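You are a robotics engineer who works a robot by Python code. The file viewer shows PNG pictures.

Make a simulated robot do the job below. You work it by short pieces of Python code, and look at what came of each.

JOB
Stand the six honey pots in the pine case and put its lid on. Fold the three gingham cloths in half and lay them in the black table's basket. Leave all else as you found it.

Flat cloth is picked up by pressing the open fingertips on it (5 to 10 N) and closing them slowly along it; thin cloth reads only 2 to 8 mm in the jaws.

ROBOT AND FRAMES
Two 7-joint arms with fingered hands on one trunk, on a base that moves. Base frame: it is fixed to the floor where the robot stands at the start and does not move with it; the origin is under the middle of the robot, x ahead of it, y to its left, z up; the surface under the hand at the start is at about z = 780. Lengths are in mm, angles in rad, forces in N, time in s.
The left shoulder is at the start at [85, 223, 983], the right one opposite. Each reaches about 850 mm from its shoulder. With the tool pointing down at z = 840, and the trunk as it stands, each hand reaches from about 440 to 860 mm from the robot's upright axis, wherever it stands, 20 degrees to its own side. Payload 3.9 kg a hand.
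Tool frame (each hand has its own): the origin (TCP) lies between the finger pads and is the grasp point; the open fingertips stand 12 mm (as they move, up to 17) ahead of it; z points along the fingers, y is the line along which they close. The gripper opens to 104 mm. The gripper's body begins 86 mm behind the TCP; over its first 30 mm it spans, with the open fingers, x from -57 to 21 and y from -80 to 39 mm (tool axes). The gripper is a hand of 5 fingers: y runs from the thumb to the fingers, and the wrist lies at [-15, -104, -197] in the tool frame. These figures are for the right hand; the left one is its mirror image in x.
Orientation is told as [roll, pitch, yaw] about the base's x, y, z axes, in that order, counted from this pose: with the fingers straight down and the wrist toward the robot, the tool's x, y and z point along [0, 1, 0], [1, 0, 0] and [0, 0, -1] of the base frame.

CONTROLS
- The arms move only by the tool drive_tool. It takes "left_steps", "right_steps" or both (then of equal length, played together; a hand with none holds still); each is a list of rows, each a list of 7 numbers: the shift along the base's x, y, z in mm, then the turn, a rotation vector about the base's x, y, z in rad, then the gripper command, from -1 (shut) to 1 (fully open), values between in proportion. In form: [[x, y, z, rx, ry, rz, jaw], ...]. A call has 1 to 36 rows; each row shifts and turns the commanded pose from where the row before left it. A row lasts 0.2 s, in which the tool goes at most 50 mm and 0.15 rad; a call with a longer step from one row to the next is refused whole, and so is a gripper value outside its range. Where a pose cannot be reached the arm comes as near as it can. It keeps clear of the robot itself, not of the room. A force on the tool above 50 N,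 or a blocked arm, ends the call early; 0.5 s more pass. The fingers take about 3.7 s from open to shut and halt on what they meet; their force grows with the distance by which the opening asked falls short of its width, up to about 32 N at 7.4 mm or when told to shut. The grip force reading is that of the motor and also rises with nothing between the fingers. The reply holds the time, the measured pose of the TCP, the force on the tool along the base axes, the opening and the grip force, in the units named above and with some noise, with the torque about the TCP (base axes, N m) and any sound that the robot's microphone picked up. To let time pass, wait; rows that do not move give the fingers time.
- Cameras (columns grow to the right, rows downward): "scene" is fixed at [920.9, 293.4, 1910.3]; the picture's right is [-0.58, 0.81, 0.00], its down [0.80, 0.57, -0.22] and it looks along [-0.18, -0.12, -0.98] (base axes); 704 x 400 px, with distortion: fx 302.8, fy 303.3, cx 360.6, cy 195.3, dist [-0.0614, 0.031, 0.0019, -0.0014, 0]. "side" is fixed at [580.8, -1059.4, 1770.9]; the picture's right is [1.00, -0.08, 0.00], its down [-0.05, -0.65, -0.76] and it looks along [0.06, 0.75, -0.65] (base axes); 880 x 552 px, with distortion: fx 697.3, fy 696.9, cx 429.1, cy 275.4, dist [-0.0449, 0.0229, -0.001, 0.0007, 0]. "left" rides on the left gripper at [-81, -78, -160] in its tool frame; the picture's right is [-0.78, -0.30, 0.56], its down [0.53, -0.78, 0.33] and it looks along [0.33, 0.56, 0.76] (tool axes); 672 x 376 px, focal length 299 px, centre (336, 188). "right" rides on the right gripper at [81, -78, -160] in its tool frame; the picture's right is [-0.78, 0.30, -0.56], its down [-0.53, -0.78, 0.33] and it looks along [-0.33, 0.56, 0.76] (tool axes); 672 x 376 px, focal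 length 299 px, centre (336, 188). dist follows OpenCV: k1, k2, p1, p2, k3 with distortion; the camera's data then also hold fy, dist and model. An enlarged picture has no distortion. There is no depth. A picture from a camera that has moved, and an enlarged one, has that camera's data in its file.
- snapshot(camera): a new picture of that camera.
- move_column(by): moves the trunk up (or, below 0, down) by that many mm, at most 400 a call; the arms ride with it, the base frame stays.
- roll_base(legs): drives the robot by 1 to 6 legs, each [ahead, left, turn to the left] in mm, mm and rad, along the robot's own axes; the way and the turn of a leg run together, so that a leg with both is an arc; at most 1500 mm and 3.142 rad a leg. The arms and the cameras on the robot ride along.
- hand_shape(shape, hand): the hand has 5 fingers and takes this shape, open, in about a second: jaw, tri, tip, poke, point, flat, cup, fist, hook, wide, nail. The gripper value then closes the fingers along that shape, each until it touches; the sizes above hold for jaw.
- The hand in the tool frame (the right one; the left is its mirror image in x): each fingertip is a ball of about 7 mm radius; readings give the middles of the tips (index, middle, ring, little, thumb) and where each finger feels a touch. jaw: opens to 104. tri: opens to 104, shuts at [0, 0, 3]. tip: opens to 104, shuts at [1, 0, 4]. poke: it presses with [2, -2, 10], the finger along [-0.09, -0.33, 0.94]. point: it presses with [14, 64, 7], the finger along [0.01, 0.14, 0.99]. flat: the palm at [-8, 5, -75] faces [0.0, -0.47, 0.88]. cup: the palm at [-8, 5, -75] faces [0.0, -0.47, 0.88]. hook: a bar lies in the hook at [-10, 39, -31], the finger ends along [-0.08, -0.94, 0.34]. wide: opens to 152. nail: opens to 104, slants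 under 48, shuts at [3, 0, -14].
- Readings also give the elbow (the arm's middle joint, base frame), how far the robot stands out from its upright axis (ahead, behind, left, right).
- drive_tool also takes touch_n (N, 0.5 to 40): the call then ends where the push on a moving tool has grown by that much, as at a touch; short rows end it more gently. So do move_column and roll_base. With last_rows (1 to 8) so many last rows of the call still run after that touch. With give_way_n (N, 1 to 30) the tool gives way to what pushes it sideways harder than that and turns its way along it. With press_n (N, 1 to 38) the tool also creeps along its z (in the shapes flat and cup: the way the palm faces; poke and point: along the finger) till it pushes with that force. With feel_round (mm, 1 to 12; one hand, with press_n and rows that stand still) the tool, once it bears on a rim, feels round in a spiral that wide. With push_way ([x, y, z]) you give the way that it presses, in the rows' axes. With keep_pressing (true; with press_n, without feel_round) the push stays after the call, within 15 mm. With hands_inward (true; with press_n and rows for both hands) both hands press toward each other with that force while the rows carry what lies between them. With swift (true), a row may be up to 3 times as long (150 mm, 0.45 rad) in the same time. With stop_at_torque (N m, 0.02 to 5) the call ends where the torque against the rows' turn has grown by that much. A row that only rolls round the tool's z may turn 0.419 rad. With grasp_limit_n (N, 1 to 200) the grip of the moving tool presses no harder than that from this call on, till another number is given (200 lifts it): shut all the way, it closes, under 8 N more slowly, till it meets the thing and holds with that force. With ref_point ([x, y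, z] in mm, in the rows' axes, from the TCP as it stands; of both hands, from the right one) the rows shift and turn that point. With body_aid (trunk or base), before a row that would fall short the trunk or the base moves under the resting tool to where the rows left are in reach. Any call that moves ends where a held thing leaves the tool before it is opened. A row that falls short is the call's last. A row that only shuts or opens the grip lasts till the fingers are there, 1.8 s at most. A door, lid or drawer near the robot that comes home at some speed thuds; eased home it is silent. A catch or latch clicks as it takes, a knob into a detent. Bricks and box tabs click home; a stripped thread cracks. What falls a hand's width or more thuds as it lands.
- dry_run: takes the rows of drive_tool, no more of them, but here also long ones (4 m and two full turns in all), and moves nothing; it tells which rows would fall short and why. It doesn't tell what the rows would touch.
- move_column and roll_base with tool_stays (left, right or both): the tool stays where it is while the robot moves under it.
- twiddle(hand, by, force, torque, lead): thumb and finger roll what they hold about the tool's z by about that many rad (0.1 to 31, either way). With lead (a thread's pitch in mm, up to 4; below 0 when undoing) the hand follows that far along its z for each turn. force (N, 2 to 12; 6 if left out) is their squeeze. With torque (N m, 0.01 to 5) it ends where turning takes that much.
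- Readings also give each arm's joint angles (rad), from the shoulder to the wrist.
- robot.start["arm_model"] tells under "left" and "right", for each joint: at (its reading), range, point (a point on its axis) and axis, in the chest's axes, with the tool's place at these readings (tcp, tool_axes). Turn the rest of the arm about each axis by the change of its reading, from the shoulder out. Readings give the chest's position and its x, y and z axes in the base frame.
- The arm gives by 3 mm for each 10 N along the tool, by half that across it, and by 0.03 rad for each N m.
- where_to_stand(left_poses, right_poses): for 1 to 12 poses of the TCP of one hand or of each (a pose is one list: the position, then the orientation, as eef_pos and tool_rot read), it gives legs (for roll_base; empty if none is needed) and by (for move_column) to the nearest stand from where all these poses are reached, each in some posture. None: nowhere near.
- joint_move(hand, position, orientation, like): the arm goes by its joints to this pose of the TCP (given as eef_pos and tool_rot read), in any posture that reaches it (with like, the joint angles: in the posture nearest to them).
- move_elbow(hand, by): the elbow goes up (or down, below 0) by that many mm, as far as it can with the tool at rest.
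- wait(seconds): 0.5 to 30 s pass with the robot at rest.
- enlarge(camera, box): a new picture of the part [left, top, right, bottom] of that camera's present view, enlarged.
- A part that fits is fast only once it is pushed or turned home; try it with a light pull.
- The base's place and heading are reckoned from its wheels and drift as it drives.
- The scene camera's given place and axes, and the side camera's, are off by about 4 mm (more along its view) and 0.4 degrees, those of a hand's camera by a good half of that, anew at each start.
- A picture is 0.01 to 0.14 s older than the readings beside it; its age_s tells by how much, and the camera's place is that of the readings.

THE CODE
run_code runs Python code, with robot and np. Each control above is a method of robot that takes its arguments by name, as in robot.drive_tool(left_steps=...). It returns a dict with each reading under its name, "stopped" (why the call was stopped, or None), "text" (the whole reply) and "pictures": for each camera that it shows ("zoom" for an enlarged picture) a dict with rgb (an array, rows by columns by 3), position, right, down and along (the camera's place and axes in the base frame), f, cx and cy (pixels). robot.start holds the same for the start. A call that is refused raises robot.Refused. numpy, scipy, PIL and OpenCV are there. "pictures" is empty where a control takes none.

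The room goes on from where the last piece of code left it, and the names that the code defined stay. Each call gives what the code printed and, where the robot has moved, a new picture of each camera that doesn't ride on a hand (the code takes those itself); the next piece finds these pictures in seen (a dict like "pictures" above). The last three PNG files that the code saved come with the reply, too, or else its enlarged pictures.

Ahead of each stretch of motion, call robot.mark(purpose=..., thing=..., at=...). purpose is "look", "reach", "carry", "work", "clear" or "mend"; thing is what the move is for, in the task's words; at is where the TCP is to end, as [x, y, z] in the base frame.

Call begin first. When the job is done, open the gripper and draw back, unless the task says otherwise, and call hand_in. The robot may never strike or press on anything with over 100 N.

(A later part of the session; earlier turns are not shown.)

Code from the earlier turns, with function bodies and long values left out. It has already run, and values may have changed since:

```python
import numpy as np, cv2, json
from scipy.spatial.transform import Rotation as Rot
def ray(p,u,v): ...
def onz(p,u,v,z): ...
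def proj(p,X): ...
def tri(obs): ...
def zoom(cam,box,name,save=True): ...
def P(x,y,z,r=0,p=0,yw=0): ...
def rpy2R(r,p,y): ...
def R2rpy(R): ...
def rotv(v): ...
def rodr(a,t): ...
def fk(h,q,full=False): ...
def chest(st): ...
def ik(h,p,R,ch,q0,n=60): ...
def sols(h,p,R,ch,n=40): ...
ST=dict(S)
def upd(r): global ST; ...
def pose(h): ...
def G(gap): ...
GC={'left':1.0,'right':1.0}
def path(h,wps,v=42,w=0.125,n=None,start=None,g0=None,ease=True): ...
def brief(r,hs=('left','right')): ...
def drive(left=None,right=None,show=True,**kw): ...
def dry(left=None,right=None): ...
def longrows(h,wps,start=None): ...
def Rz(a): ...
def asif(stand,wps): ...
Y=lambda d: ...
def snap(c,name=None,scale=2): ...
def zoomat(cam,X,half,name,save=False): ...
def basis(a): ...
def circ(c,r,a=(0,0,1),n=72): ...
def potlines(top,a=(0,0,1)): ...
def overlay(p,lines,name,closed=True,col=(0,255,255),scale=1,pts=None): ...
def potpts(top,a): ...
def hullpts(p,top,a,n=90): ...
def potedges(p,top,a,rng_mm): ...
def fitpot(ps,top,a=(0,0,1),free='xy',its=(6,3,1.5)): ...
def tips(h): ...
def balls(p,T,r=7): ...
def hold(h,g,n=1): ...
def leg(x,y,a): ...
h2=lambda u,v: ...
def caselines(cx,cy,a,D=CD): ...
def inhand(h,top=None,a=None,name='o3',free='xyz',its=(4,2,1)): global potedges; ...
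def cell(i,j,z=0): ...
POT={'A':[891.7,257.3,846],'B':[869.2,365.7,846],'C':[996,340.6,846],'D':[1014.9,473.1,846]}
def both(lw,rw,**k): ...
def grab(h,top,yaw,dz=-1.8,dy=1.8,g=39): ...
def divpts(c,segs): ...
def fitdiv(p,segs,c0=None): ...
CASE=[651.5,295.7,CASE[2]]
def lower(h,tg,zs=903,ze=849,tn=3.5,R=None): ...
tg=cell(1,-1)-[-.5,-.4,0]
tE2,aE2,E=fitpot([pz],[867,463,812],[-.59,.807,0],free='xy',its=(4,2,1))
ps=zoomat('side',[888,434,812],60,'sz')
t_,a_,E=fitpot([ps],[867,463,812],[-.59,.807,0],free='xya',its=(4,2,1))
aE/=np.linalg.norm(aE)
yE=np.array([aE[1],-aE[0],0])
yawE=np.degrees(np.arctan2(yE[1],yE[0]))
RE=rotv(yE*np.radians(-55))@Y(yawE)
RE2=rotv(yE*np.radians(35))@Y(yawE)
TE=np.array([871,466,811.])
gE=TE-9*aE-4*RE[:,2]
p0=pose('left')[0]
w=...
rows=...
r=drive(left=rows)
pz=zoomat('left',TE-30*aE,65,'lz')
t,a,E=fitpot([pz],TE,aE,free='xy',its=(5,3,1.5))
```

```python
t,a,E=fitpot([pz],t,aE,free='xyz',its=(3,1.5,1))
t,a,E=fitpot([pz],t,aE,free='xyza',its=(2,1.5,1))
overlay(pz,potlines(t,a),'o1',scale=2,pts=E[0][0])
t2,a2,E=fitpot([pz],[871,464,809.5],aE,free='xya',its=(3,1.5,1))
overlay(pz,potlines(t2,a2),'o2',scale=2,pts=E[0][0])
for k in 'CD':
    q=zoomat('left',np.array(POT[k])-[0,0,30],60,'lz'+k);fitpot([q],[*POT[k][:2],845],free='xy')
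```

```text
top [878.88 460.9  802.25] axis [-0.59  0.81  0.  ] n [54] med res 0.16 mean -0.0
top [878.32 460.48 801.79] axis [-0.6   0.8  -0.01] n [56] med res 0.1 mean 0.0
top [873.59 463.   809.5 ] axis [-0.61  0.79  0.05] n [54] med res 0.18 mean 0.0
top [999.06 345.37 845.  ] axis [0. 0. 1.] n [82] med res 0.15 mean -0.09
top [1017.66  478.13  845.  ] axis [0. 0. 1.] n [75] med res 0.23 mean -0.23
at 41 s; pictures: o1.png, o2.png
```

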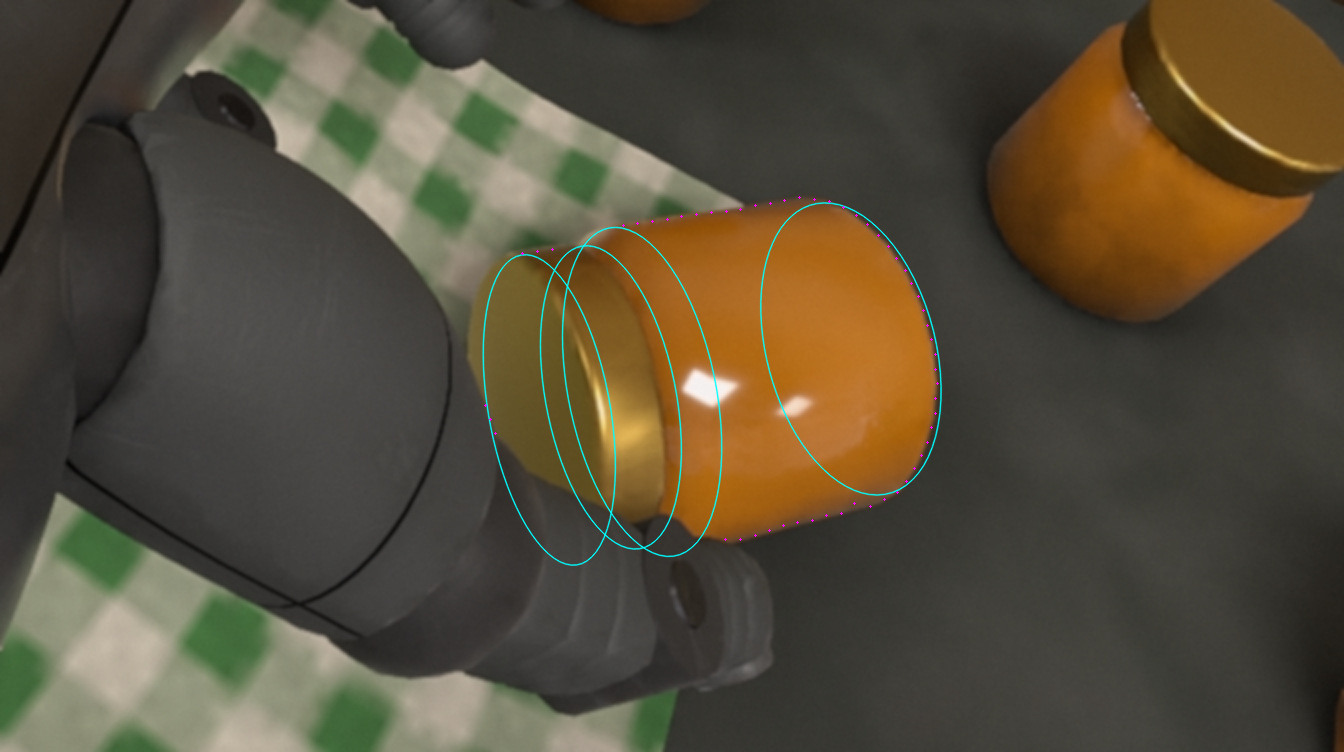

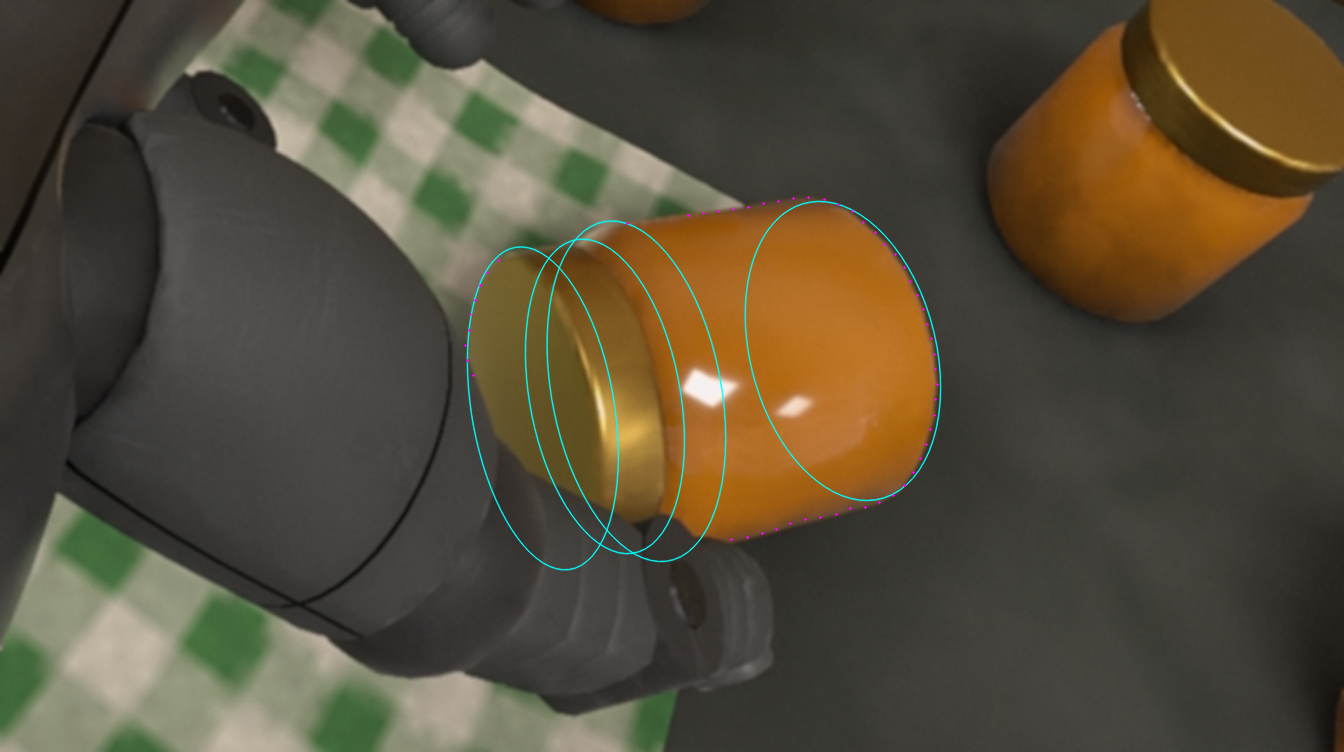

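```python
print(onz(pz,*h2(535,408),809))
aE=np.array([-.6,.8,0]);yE=np.array([aE[1],-aE[0],0]);yawE=np.degrees(np.arctan2(yE[1],yE[0]))
RE=rotv(yE*np.radians(-55))@Y(yawE);RE2=rotv(yE*np.radians(35))@Y(yawE)
TE=np.array([872.3,464.5,809.]);gE=TE-8.0*aE-4*RE[:,2]+1.0*yE
rows=path('left',[(gE+[0,0,18]+3*aE,RE,G(72)),(gE,RE,G(68))],v=22)+hold('left',G(36),2);dry(rows)
r=drive(left=rows,grasp_limit_n=24);print(r['left_fingertips'])
p=snap('left','l8');ps=zoomat('side',[888,434,825],70,'sz',True);pc=zoomat('scene',[888,434,812],70,'cz',True)
```

```text
[873.23 462.72 809.  ]
every row is in reach
t 43.4 stopped: None
left [876.2, 461.2, 810.8] [-0.956, -0.005, 0.646] F [-1.0, -0.5, 0.2] M [0.09, -0.1, 0.07] gap 40.0 grip 21.8 q [-0.888, 1.997, 0.787, 2.166, 0.271, -1.162, 3.023]
  > left_mean force: [-0.99, -0.64, 0.41]
  > left_touch: [[-7.8, 23.5, 3.4], [8.3, 23.4, 4.5], -, -, [0.2, -26.2, 4.2]]
  > right_mean force: [0.05, -0.22, 0.1]
  > left joints allow a turn about the tool's z of: [1.571, -0.349]
[[-9.4, 27.9, 4.4], [9.4, 26.6, 3.6], [25.3, -6.7, -61.8], [35.8, -7.3, -67.0], [-0.5, -31.4, 2.4]]
at 43 s; pictures: scene, side, l8.png, sz.png, cz.png
```

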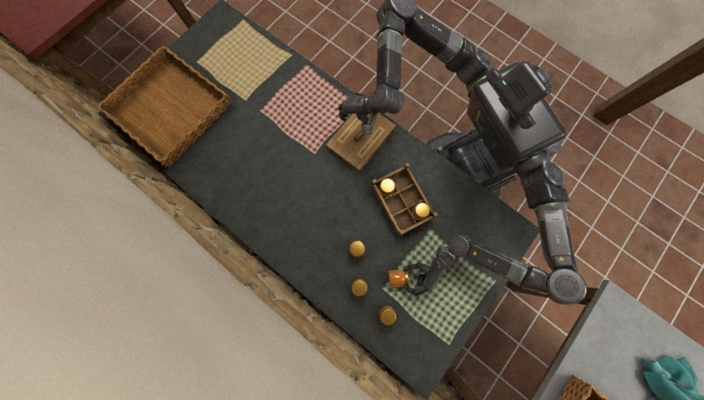

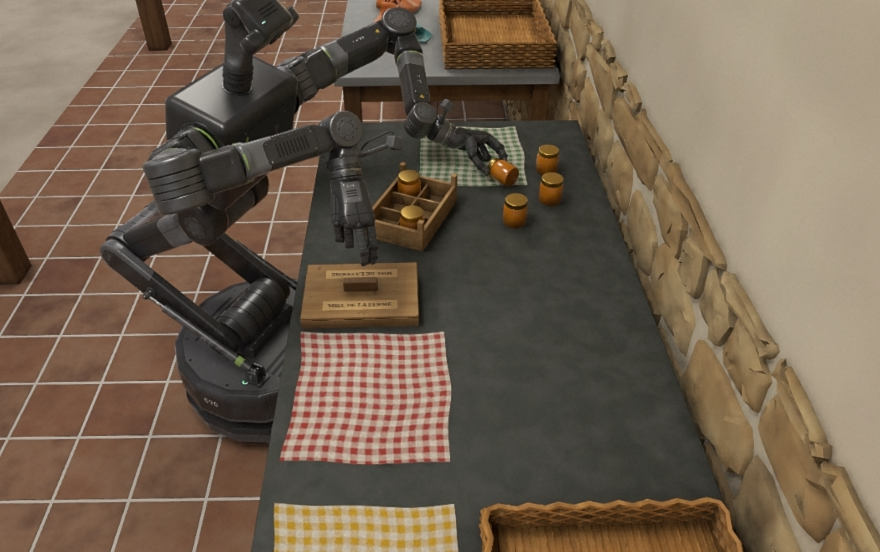

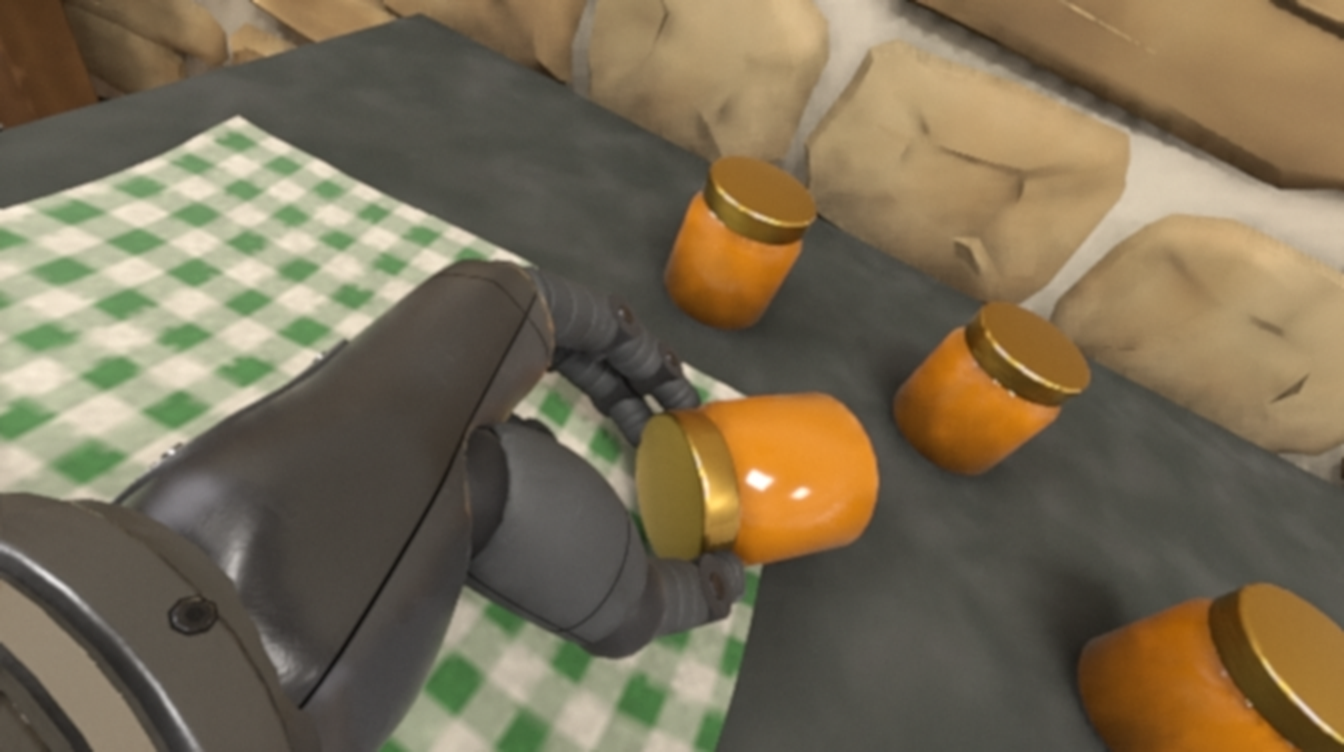

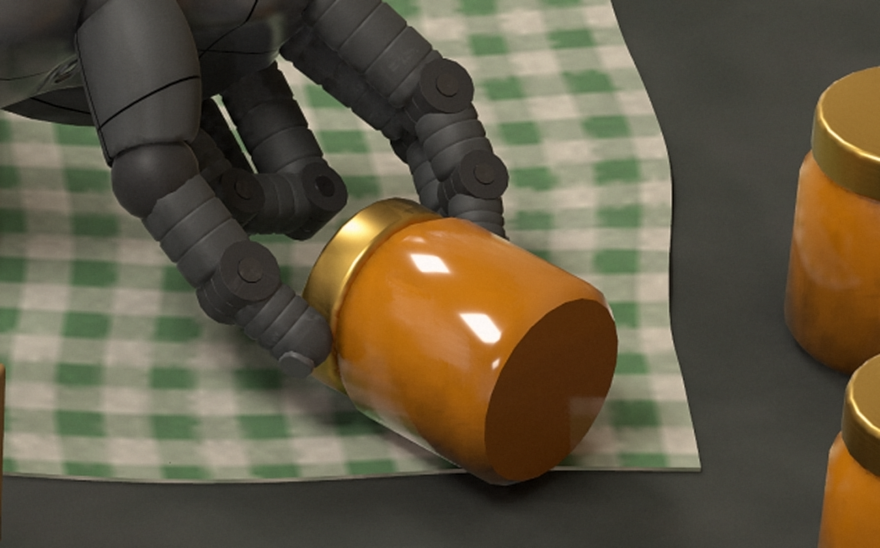

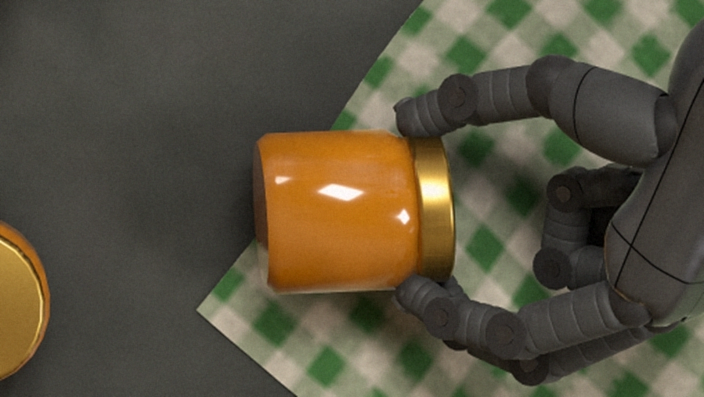

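```python
RF=Rz(np.radians(-72-yawE))@RE2
p0,Rg=pose('left');aT=Rg.T@aE;TT=Rg.T@(TE-p0)
def slerp(Ra,Rb,f): return rotv(Rot.from_matrix(Rb@Ra.T).as_rotvec()*f)@Ra
tg=cell(1,1)-(RF@TT)*[1,1,0];print(tg,TT,aT)
robot.mark(purpose='carry',thing='lying honey pot, stood upright, into the pine case',at=[*tg[:2],850])
rows=path('left',[(p0+[-2,2,45],slerp(Rg,RF,.04)),(p0+[-45,-25,118],slerp(Rg,RF,.42)),(tg+[18,14,945],slerp(Rg,RF,.93)),(tg+[0,0,935],RF)],w=.11);dry(rows)
r=drive(left=rows);print(r['left_fingertips'])
p=snap('left','l9');pp,RR=pose('left')
ps=zoomat('side',pp-[0,0,40],90,'sz');pc=zoomat('scene',pp-[0,0,40],90,'cz')
overlay(ps,potlines(pp+RR@TT-[2.3,5,0],RR@aT),'o1');overlay(p,potlines(pp+RR@TT,RR@aT)+caselines(*CASE),'l9',scale=2);overlay(pc,potlines(pp+RR@TT-[2.3,5,0],RR@aT),'o2');
```

```text
[710.65 338.57   0.  ] [ 4.34 -1.14 -3.04] [ 0.58  0.   -0.82]
every row is in reach
t 48.7 stopped: None
left [711.2, 338.0, 936.1] [0.6, -0.002, -1.258] F [-0.3, 0.0, -2.4] M [-0.01, -0.04, 0.0] gap 40.2 grip 18.2 q [-0.445, 2.475, 1.037, 2.217, 1.236, -1.079, 0.705]
  > left_touch: [[-8.2, 23.0, 3.5], [6.9, 21.4, 4.1], -, -, [-1.6, -26.9, 3.7]]
  > left joints allow a turn about the tool's z of: [1.222, -0.698]
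[[-8.5, 27.1, 4.2], [8.2, 26.5, 4.0], [25.4, -5.4, -65.3], [37.7, -5.9, -70.3], [-0.7, -31.9, 3.1]]
at 49 s; pictures: scene, side, o1.png, l9.png, o2.png
```

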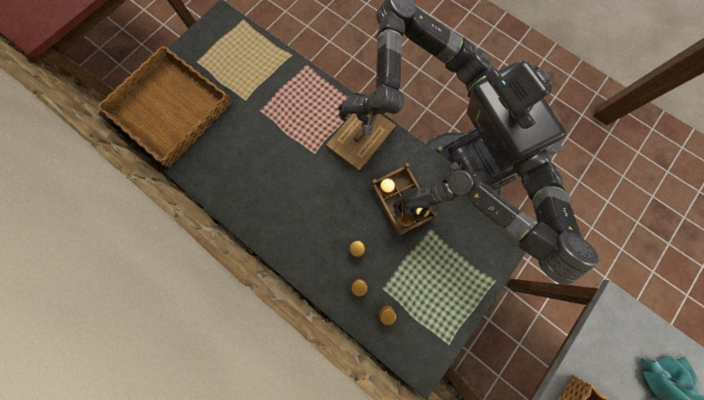

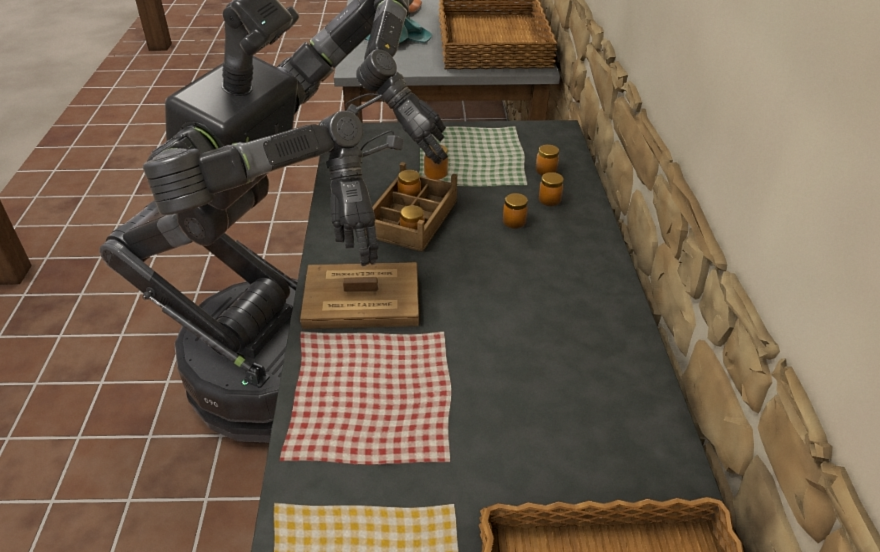

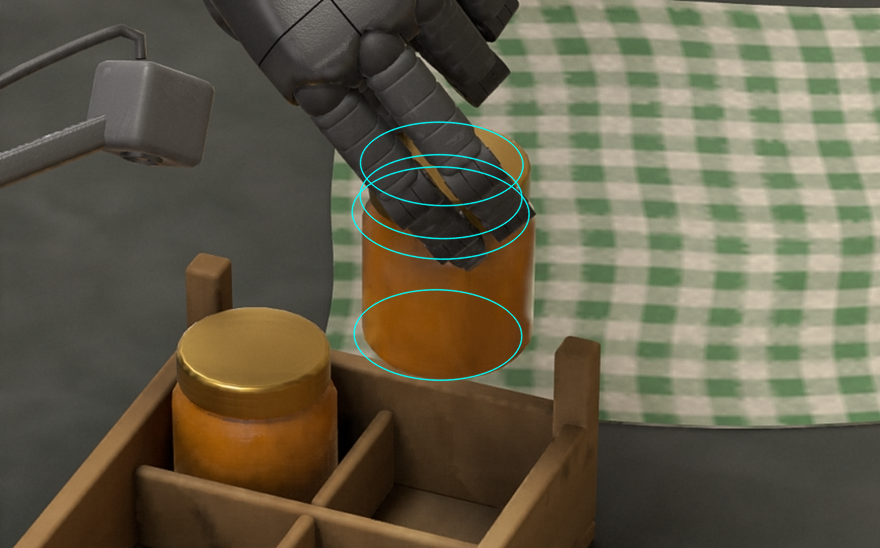

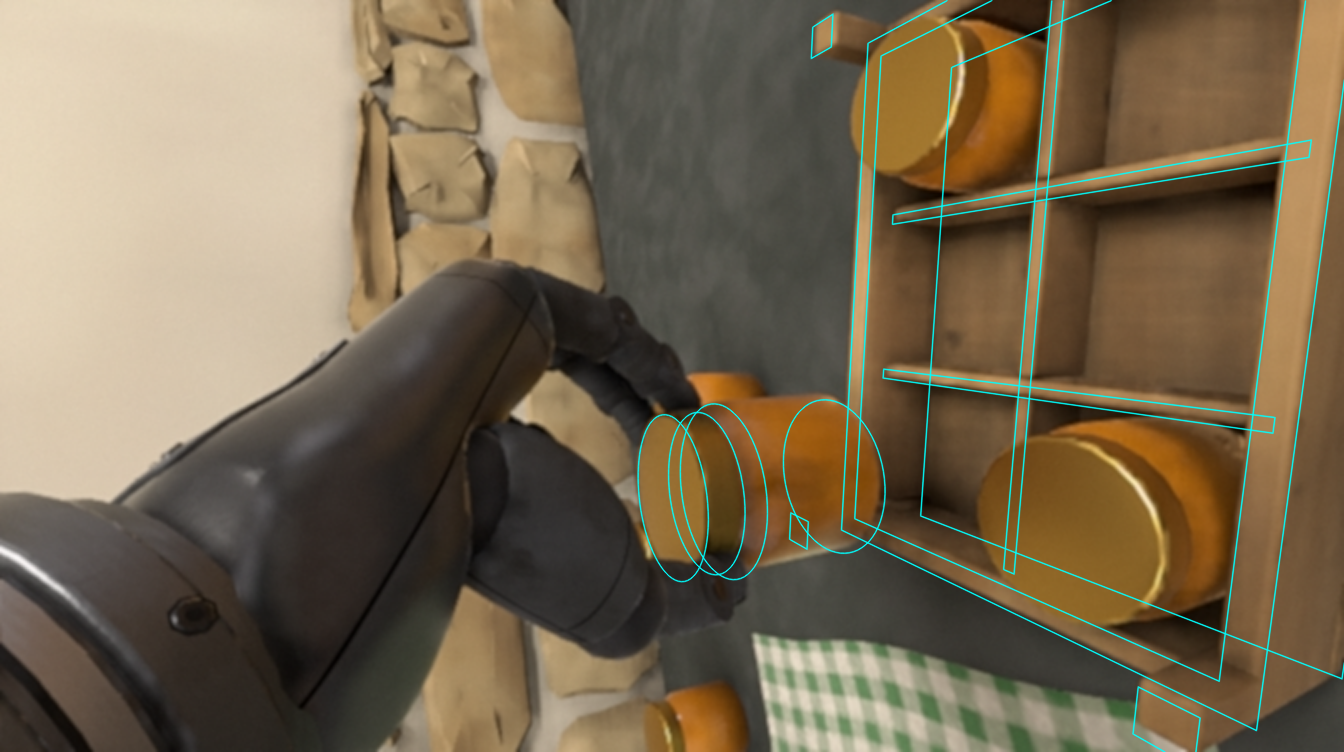

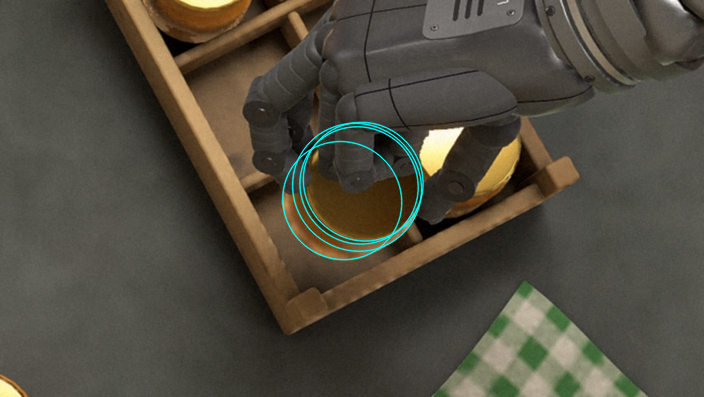

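```python
r=lower('left',tg+[-.7,0,0],zs=900,ze=845)
p=snap('left','l10');ps=zoomat('side',cell(0,0,830),110,'sz',True)
```

```text
t 52.9 stopped: stopped in row 11 (left hand): the force on the tool changed by as much as was asked; the commanded pose now lies on the row's line, as far along as the tool got
left [709.5, 338.1, 848.9] [0.604, 0.002, -1.258] F [-0.3, -0.5, -0.5] M [0.01, -0.01, 0.01] gap 40.5 grip 18.3 q [-0.731, 2.463, 1.052, 2.295, 0.901, -1.169, 0.878]
  > left_touch: [[-7.4, 23.0, 2.5], [7.6, 23.8, 4.5], -, -, [-0.2, -26.8, 4.0]]
  > left joints allow a turn about the tool's z of: [1.396, -0.524]
  > stopped in row 11 (left hand): the force on the tool changed by as much as was asked; the commanded pose now lies on the row's line, as far along as the tool got
at 53 s; pictures: scene, side, l10.png, sz.png
```

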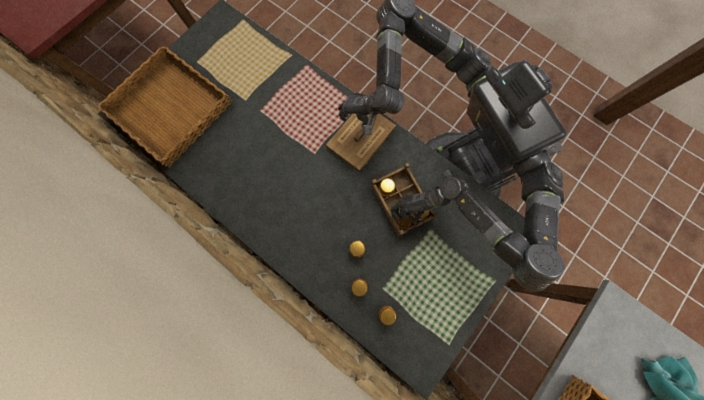

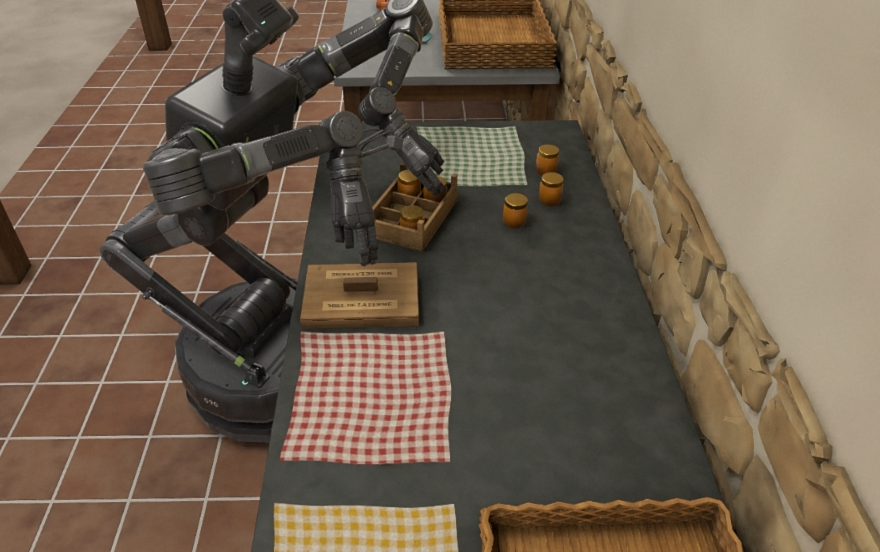

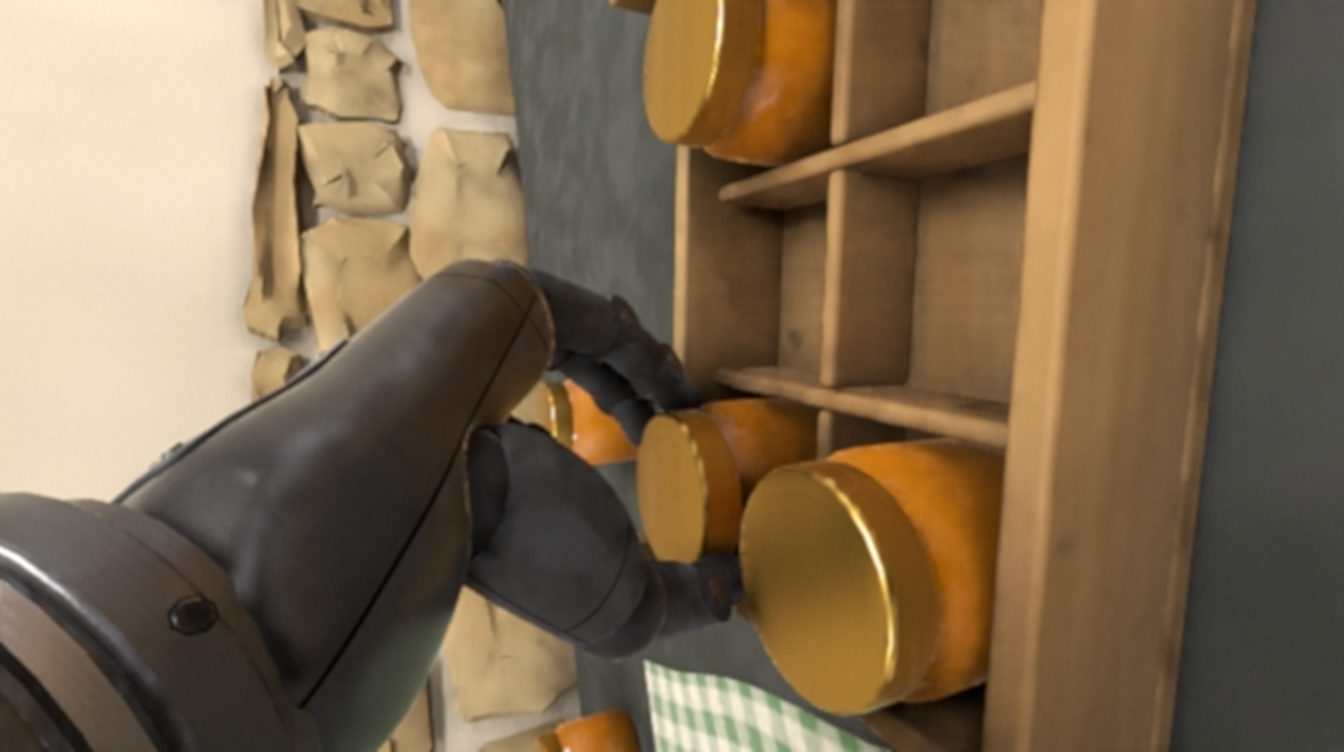

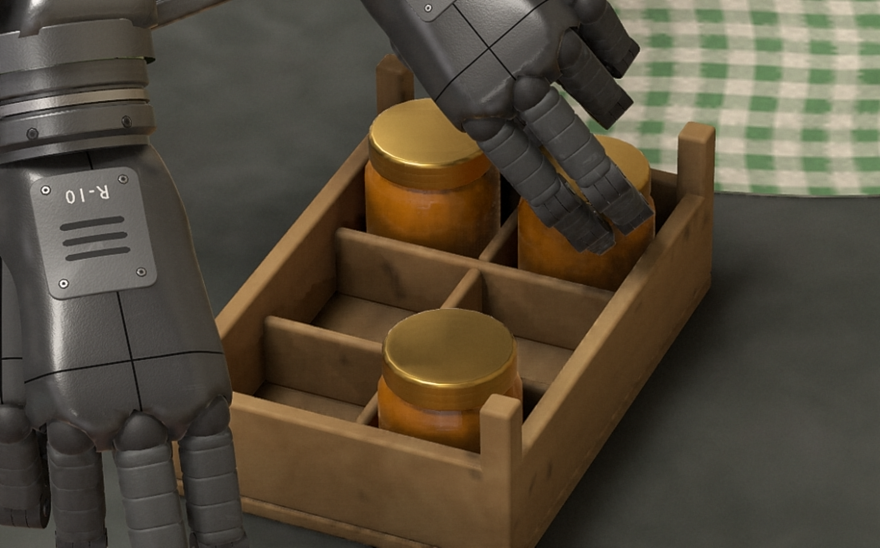

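```python
POT['A']=np.array([895.5,261.5,845]);POT['C']=np.array([999,345.3,845]);POT['D']=np.array([1017.6,478,845])
p0,R1=pose('left')
for yw in(-40,-55):
    w=[(p0+[0,0,45],R1),(POT['A']+[0,0,48],Y(yw)),(POT['A'],Y(yw)),(POT['A']+[0,0,90],Y(yw)),(cell(0,-1,940),Y(-72)),(cell(0,-1,852),Y(-72)),(cell(0,-1,920),Y(-72)),(POT['C']+[0,0,48],Y(yw)),(POT['C'],Y(yw)),(POT['C']+[0,0,90],Y(yw)),(cell(0,1,940),Y(-72)),(cell(0,1,852),Y(-72)),(cell(0,1,920),Y(-72)),(POT['D']+[0,0,48],Y(yw)),(POT['D'],Y(yw)),(POT['D']+[0,0,90],Y(yw)),(cell(-1,-1,940),Y(-72)),(cell(-1,-1,852),Y(-72))]
    dry(longrows('left',w))
```

```text
left hand would fall short: row 2, 3, 4, 10 (row 2: joint 2 at its end (1 is at the shoulder); short by 17.0 mm and 0.07 rad; another posture of the arm reaches the last pose; with body_aid the robot looks for a place from which the rows are in reach)
left hand would fall short: row 2, 4, 8, 9, 10 (row 2: joint 2 at its end (1 is at the shoulder); short by 9.0 mm and 0.035 rad; another posture of the arm reaches the last pose; with body_aid the robot looks for a place from which the rows are in reach)
at 53 s; pictures: scene, side
```

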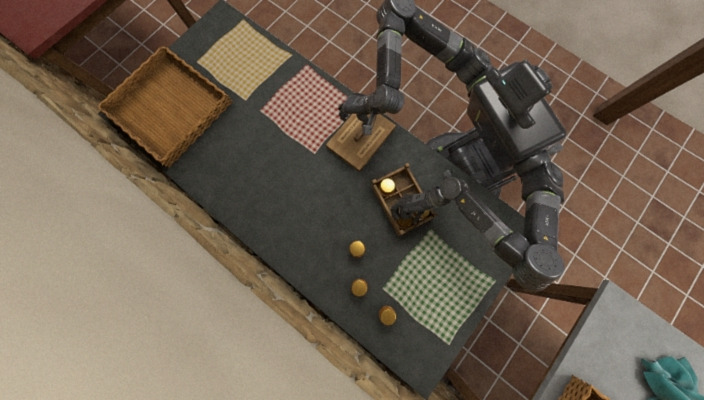

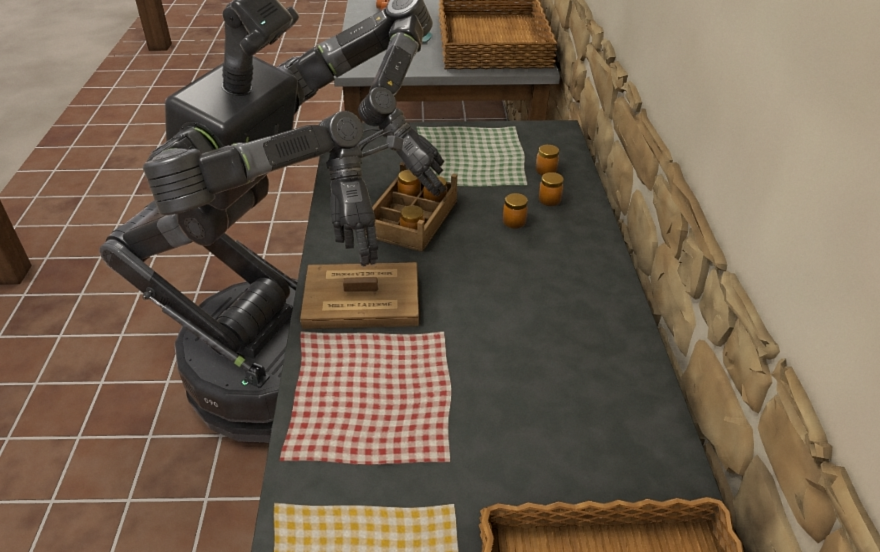

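```python
ch=chest(ST)
def fkw(h,q,ch):
    p,R,pts,_=fk(h,q,True);c,C=ch;return C@p+c,C@R,(C@pts.T).T+c
qa,e,er,pts=ik('left',p0+[10,0,95],R1,ch,ST['left_joint angles']);print(qa,e)
for qs in([2.0,.5,-1.4,1.4,1.3,-1.3,.8],[1.7,.5,-1.0,1.4,1.0,-1.4,.5],[2.4,.5,-1.9,1.4,1.6,-1.2,.8]):
    qb,e,er,pts=ik('left',POT['A']+[0,0,75],Y(-45),ch,qs);print('to',qb,e,pts[3])
    for f in np.linspace(0,1,7):
        p,R,pts=fkw('left',qa+(qb-qa)*f,ch);print('  ',p.round(0),pts[3].round(0),R[:,2])
```

```text
[-0.5   2.43  1.14  2.17  1.27 -1.14  0.61] 0.0031987230979875544
to [ 1.99  0.53 -1.4   1.18  1.36 -1.25  0.4 ] 0.2873429460345597 [ 702.31  606.88 1033.13]
   [719. 338. 944.] [ 639.  702. 1165.] [ 0.54  0.18 -0.82]
   [ 849.  514. 1012.] [ 580.  820. 1148.] [ 0.44  0.27 -0.85]
   [896. 660. 982.] [ 547.  890. 1064.] [ 0.26  0.11 -0.96]
   [920. 670. 886.] [567. 888. 965.] [ 0.07 -0.16 -0.98]
   [935. 546. 826.] [628. 819. 910.] [-0.12 -0.31 -0.94]
   [922. 382. 844.] [689. 713. 936.] [-0.19 -0.23 -0.95]
   [895. 262. 920.] [ 702.  607. 1033.] [ 0. -0. -1.]
to [ 1.79  0.46 -1.    1.17  1.08 -1.45  0.32] 0.1609350013873104 [704.36 584.76 980.95]
   [719. 338. 944.] [ 639.  702. 1165.] [ 0.54  0.18 -0.82]
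   [ 852.  512. 1025.] [ 584.  820. 1144.] [ 0.49  0.28 -0.83]
   [ 903.  671. 1005.] [ 552.  889. 1058.] [ 0.33  0.17 -0.93]
   [929. 703. 908.] [567. 887. 955.] [ 0.14 -0.06 -0.99]
   [950. 594. 834.] [623. 817. 889.] [-0.04 -0.23 -0.97]
   [941. 417. 843.] [684. 704. 899.] [-0.14 -0.2  -0.97]
   [895. 262. 920.] [704. 585. 981.] [ 0.  0. -1.]
to [ 2.23  0.52 -1.85  1.17  1.67 -1.03  0.41] 0.0156826361362715 [ 688.03  611.38 1091.51]
   [719. 338. 944.] [ 639.  702. 1165.] [ 0.54  0.18 -0.82]
   [846. 520. 998.] [ 575.  824. 1149.] [ 0.39  0.26 -0.88]
   [888. 650. 951.] [ 543.  893. 1061.] [ 0.18  0.02 -0.98]
   [907. 626. 856.] [571. 885. 963.] [-0.03 -0.29 -0.96]
   [909. 483. 811.] [639. 810. 923.] [-0.23 -0.4  -0.89]
   [891. 335. 837.] [695. 705. 974.] [-0.27 -0.26 -0.93]
   [895. 262. 920.] [ 688.  611. 1092.] [-0. -0. -1.]
at 53 s; pictures: none, as the robot has not moved
```

```python
for ya,yc,yd in((-65,-35,-30),(-75,-42,-30),(-85,-46,-40)):
    w=[(p0+[0,0,45],R1),(POT['A']+[-10,10,40],Y(ya)),(POT['A'],Y(ya)),(POT['A']+[-15,10,50],Y(ya)),(cell(0,-1,940),Y(-72)),(cell(0,-1,852),Y(-72)),(cell(0,-1,920),Y(-72)),(POT['C']+[-10,5,40],Y(yc)),(POT['C'],Y(yc)),(POT['C']+[-15,10,50],Y(yc)),(cell(0,1,940),Y(-72)),(cell(0,1,852),Y(-72)),(cell(0,1,920),Y(-72)),(POT['D']+[0,0,48],Y(yd)),(POT['D'],Y(yd)),(POT['D']+[0,0,60],Y(yd)),(cell(-1,-1,940),Y(-72)),(cell(-1,-1,852),Y(-72))]
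    dry(longrows('left',w))
```

```text
left hand would fall short: row 3 (row 3: joint 1, 2 at its end (1 is at the shoulder); short by 8.0 mm and 0.0 rad; another posture of the arm reaches the last pose; with body_aid the robot looks for a place from which the rows are in reach)
left hand would fall short: row 3, 4 (row 3: joint 2 at its end (1 is at the shoulder); short by 43.0 mm and 0.0 rad; another posture of the arm reaches the last pose; with body_aid the robot looks for a place from which the rows are in reach)
left hand would fall short: row 2, 3, 4 (row 2: joint 1, 2 at its end (1 is at the shoulder); short by 10.0 mm and 0.035 rad; another posture of the arm reaches the last pose; with body_aid the robot looks for a place from which the rows are in reach)
at 53 s; pictures: scene, side
```

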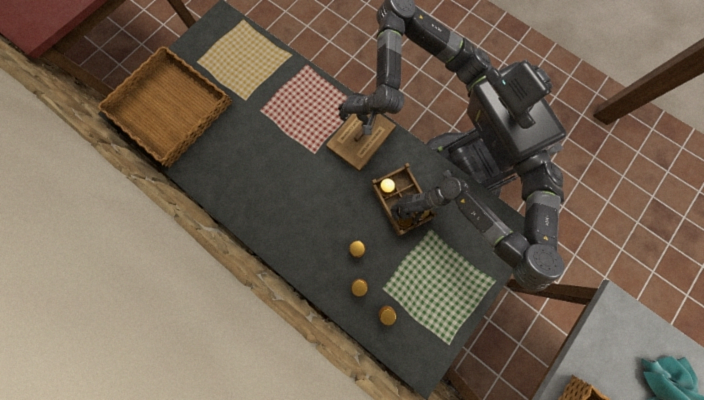

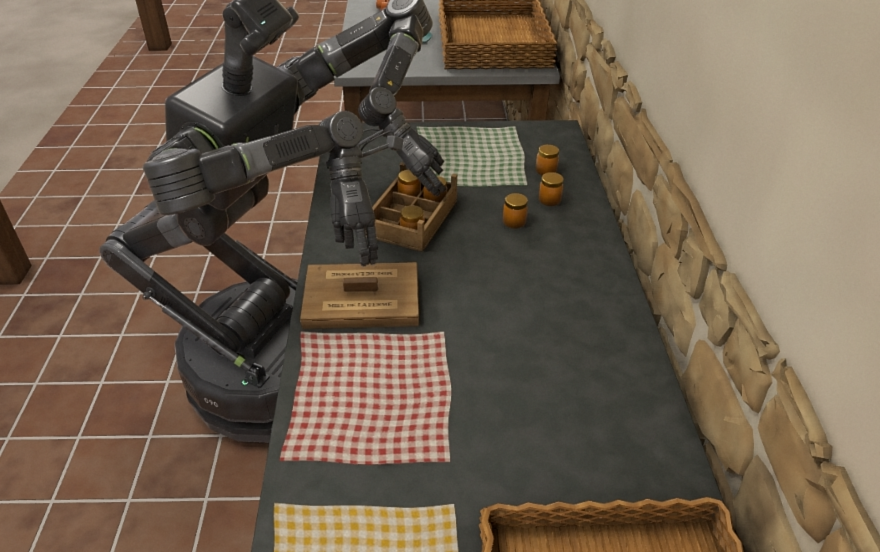

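```python
def YT(yaw,t): R=Y(yaw);return rotv(R[:,1]*np.radians(t))@R
for ya,tl in((-45,-10),(-45,-15),(-55,-12)):
    yc,yd=-38,-32
    w=[(p0+[0,0,45],R1),(POT['A']+[-5,5,45],YT(ya,tl)),(POT['A'],YT(ya,tl)),(POT['A']+[-5,5,60],YT(ya,tl)),(cell(0,-1,940),YT(-72,tl)),(cell(0,-1,852),YT(-72,tl)),(cell(0,-1,920),YT(-72,tl)),(POT['C']+[-10,5,40],Y(yc)),(POT['C'],Y(yc)),(POT['C']+[-15,10,50],Y(yc)),(cell(0,1,940),Y(-72)),(cell(0,1,852),Y(-72)),(cell(0,1,920),Y(-72)),(POT['D']+[0,0,48],Y(yd)),(POT['D'],Y(yd)),(POT['D']+[0,0,60],Y(yd)),(cell(-1,-1,940),Y(-72)),(cell(-1,-1,852),Y(-72))]
    dry(longrows('left',w))
print(YT(-45,-12).T)
```

```text
every row is in reach
every row is in reach
every row is in reach
[[ 0.69  0.69 -0.21]
 [ 0.71 -0.71 -0.  ]
 [-0.15 -0.15 -0.98]]
at 53 s; pictures: scene, side
```

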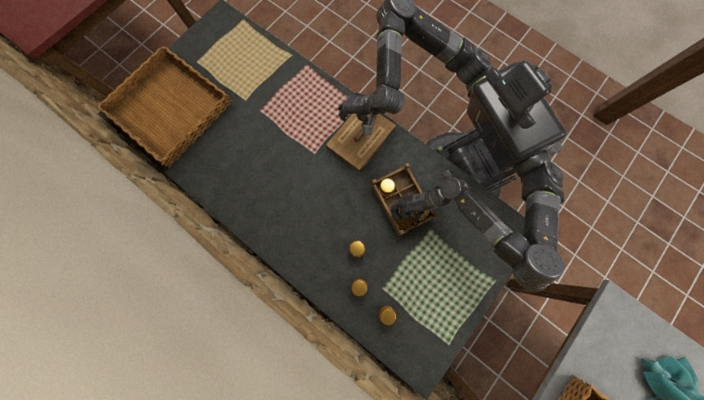

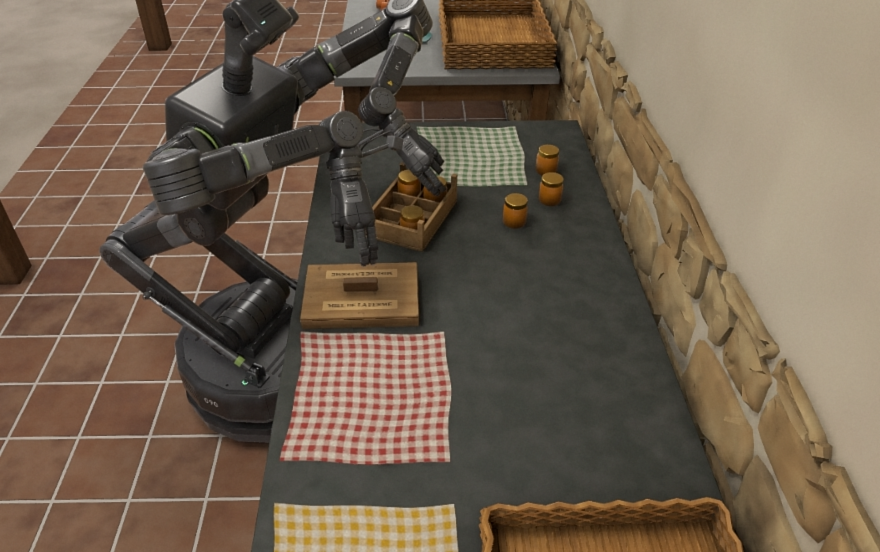

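```python
robot.mark(purpose='clear',thing='honey pot in the pine case',at=list(p0+[0,0,45]))
drive(left=hold('left',G(56)),show=False)
RA=YT(-52,-12)
robot.mark(purpose='reach',thing='fourth honey pot',at=list(POT['A']))
rows=path('left',[(p0+[0,0,42],R1,G(56)),(p0+[95,-35,62],slerp(R1,RA,.6),G(70)),(POT['A']+[0,0,42],RA,G(70))]);dry(rows)
r=drive(left=rows)
pz=zoomat('left',POT['A']-[0,0,25],60,'lz');t,a,E=fitpot([pz],POT['A'],free='xy')
overlay(pz,potlines(t),'o1');ps=zoomat('side',cell(0,0,830),110,'sz',True)
```

```text
every row is in reach
t 57.2 stopped: None
left [896.0, 261.5, 887.0] [-0.211, 0.0, -0.906] F [-0.1, -0.2, 0.1] M [0.05, -0.02, 0.01] gap 70.5 grip 0.0 q [-1.138, 2.553, 1.545, 1.103, 1.766, -1.025, 0.178]
  > left joints allow a turn about the tool's z of: [0.0, 0.0]
top [894.85 259.38 845.  ] axis [0. 0. 1.] n [80] med res 0.09 mean -0.06
at 57 s; pictures: scene, side, o1.png, sz.png
```

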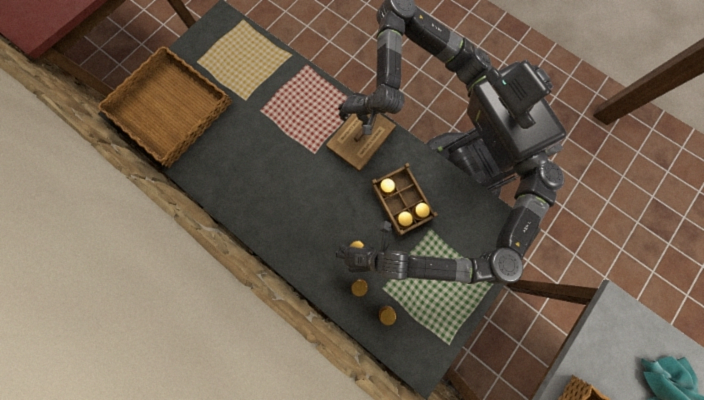

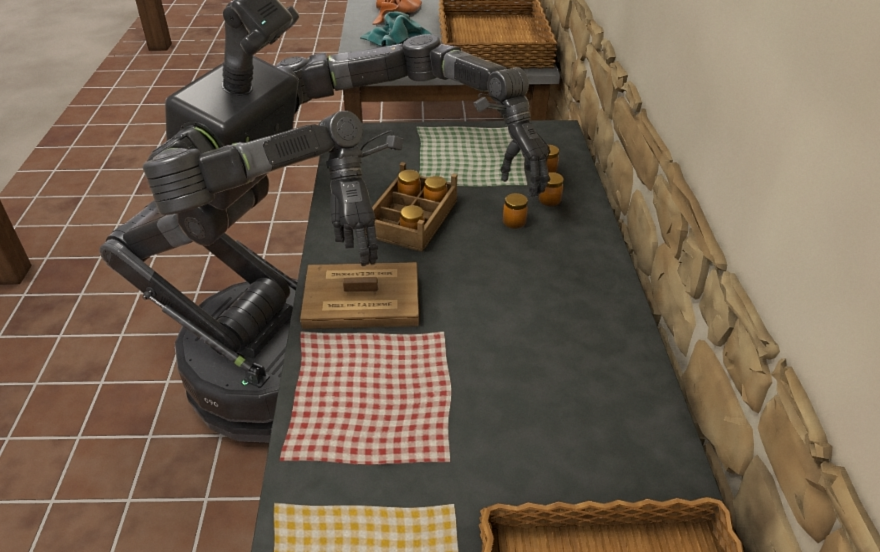

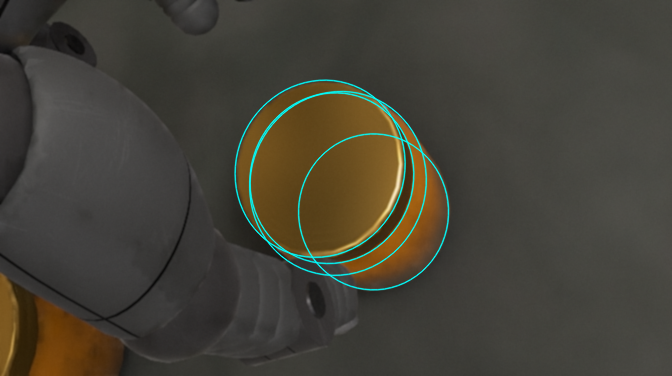

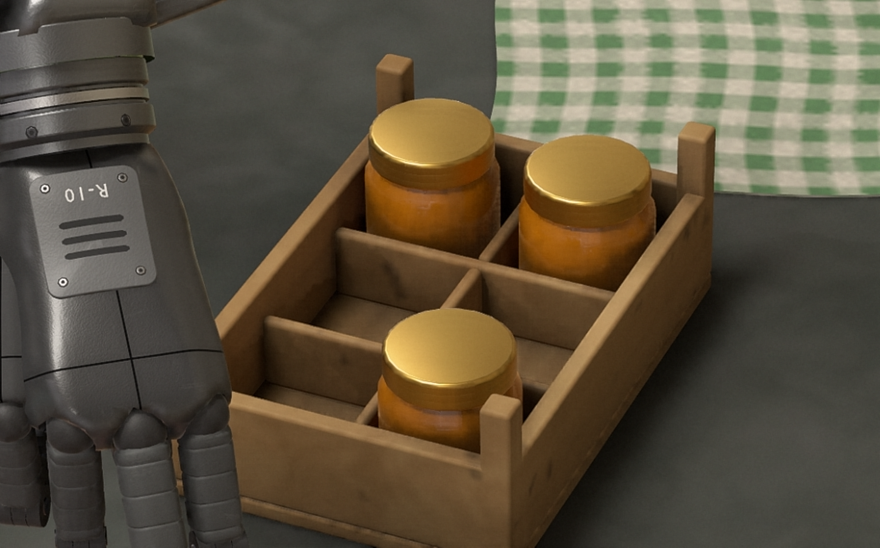

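```python
def grab2(top,R,g=38):
    tg=np.array([top[0],top[1],839.3])-4*R[:,2]+.5*R[:,0]+.6*R[:,1]
    rows=path('left',[(tg+[0,0,20],R,G(68)),(tg,None,G(66))],v=25)+hold('left',G(g),2)
    t=robot.dry_run(left_steps=rows)['text']
    if 'every row' not in t: print(t);return None
    return drive(left=rows,grasp_limit_n=20)
def carry(top,ij,R,z=928):
    p0,Rg=pose('left');TT=Rg.T@(np.array([top[0],top[1],845.3])-p0);tg=cell(*ij)-(R@TT)*[1,1,0]
    robot.mark(purpose='carry',thing='honey pot into the pine case',at=[*tg[:2],852])
    d=tg-p0;d[2]=0;dn=d/np.linalg.norm(d)
    rows=path('left',[(p0+[0,0,45]+8*dn,None),(p0+.45*d+[0,0,95],slerp(Rg,R,.5)),(tg-20*dn+[0,0,940],R),(tg+[0,0,z],R)]);dry(rows)
    r=drive(left=rows);p=snap('left','lh');t,a=inhand('left',top=pose('left')[0]+pose('left')[1]@TT)
    overlay(p,caselines(*CASE),'lh',scale=2);return tg,t
r=grab2(t,RA)
if r and r['left_grip_force']>8 and r['left_finger_gap']>38: tg,tp=carry(t,(0,-1),YT(-72,-12))
```

```text
t 59.9 stopped: None
left [895.9, 259.7, 842.7] [-0.209, 0.002, -0.908] F [-0.1, 0.4, 0.2] M [0.03, -0.03, 0.03] gap 37.5 grip 0.0 q [-1.126, 2.553, 1.367, 1.129, 1.861, -0.876, 0.159]
  > left_mean force: [-0.1, 0.17, 0.17]
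  > left_touch: [[-14.2, 31.8, 5.7], -, -, -, -]
  > right_mean force: [0.11, -0.28, 0.29]
  > left joints allow a turn about the tool's z of: [0.175, -0.175]
at 60 s; pictures: scene, side
```

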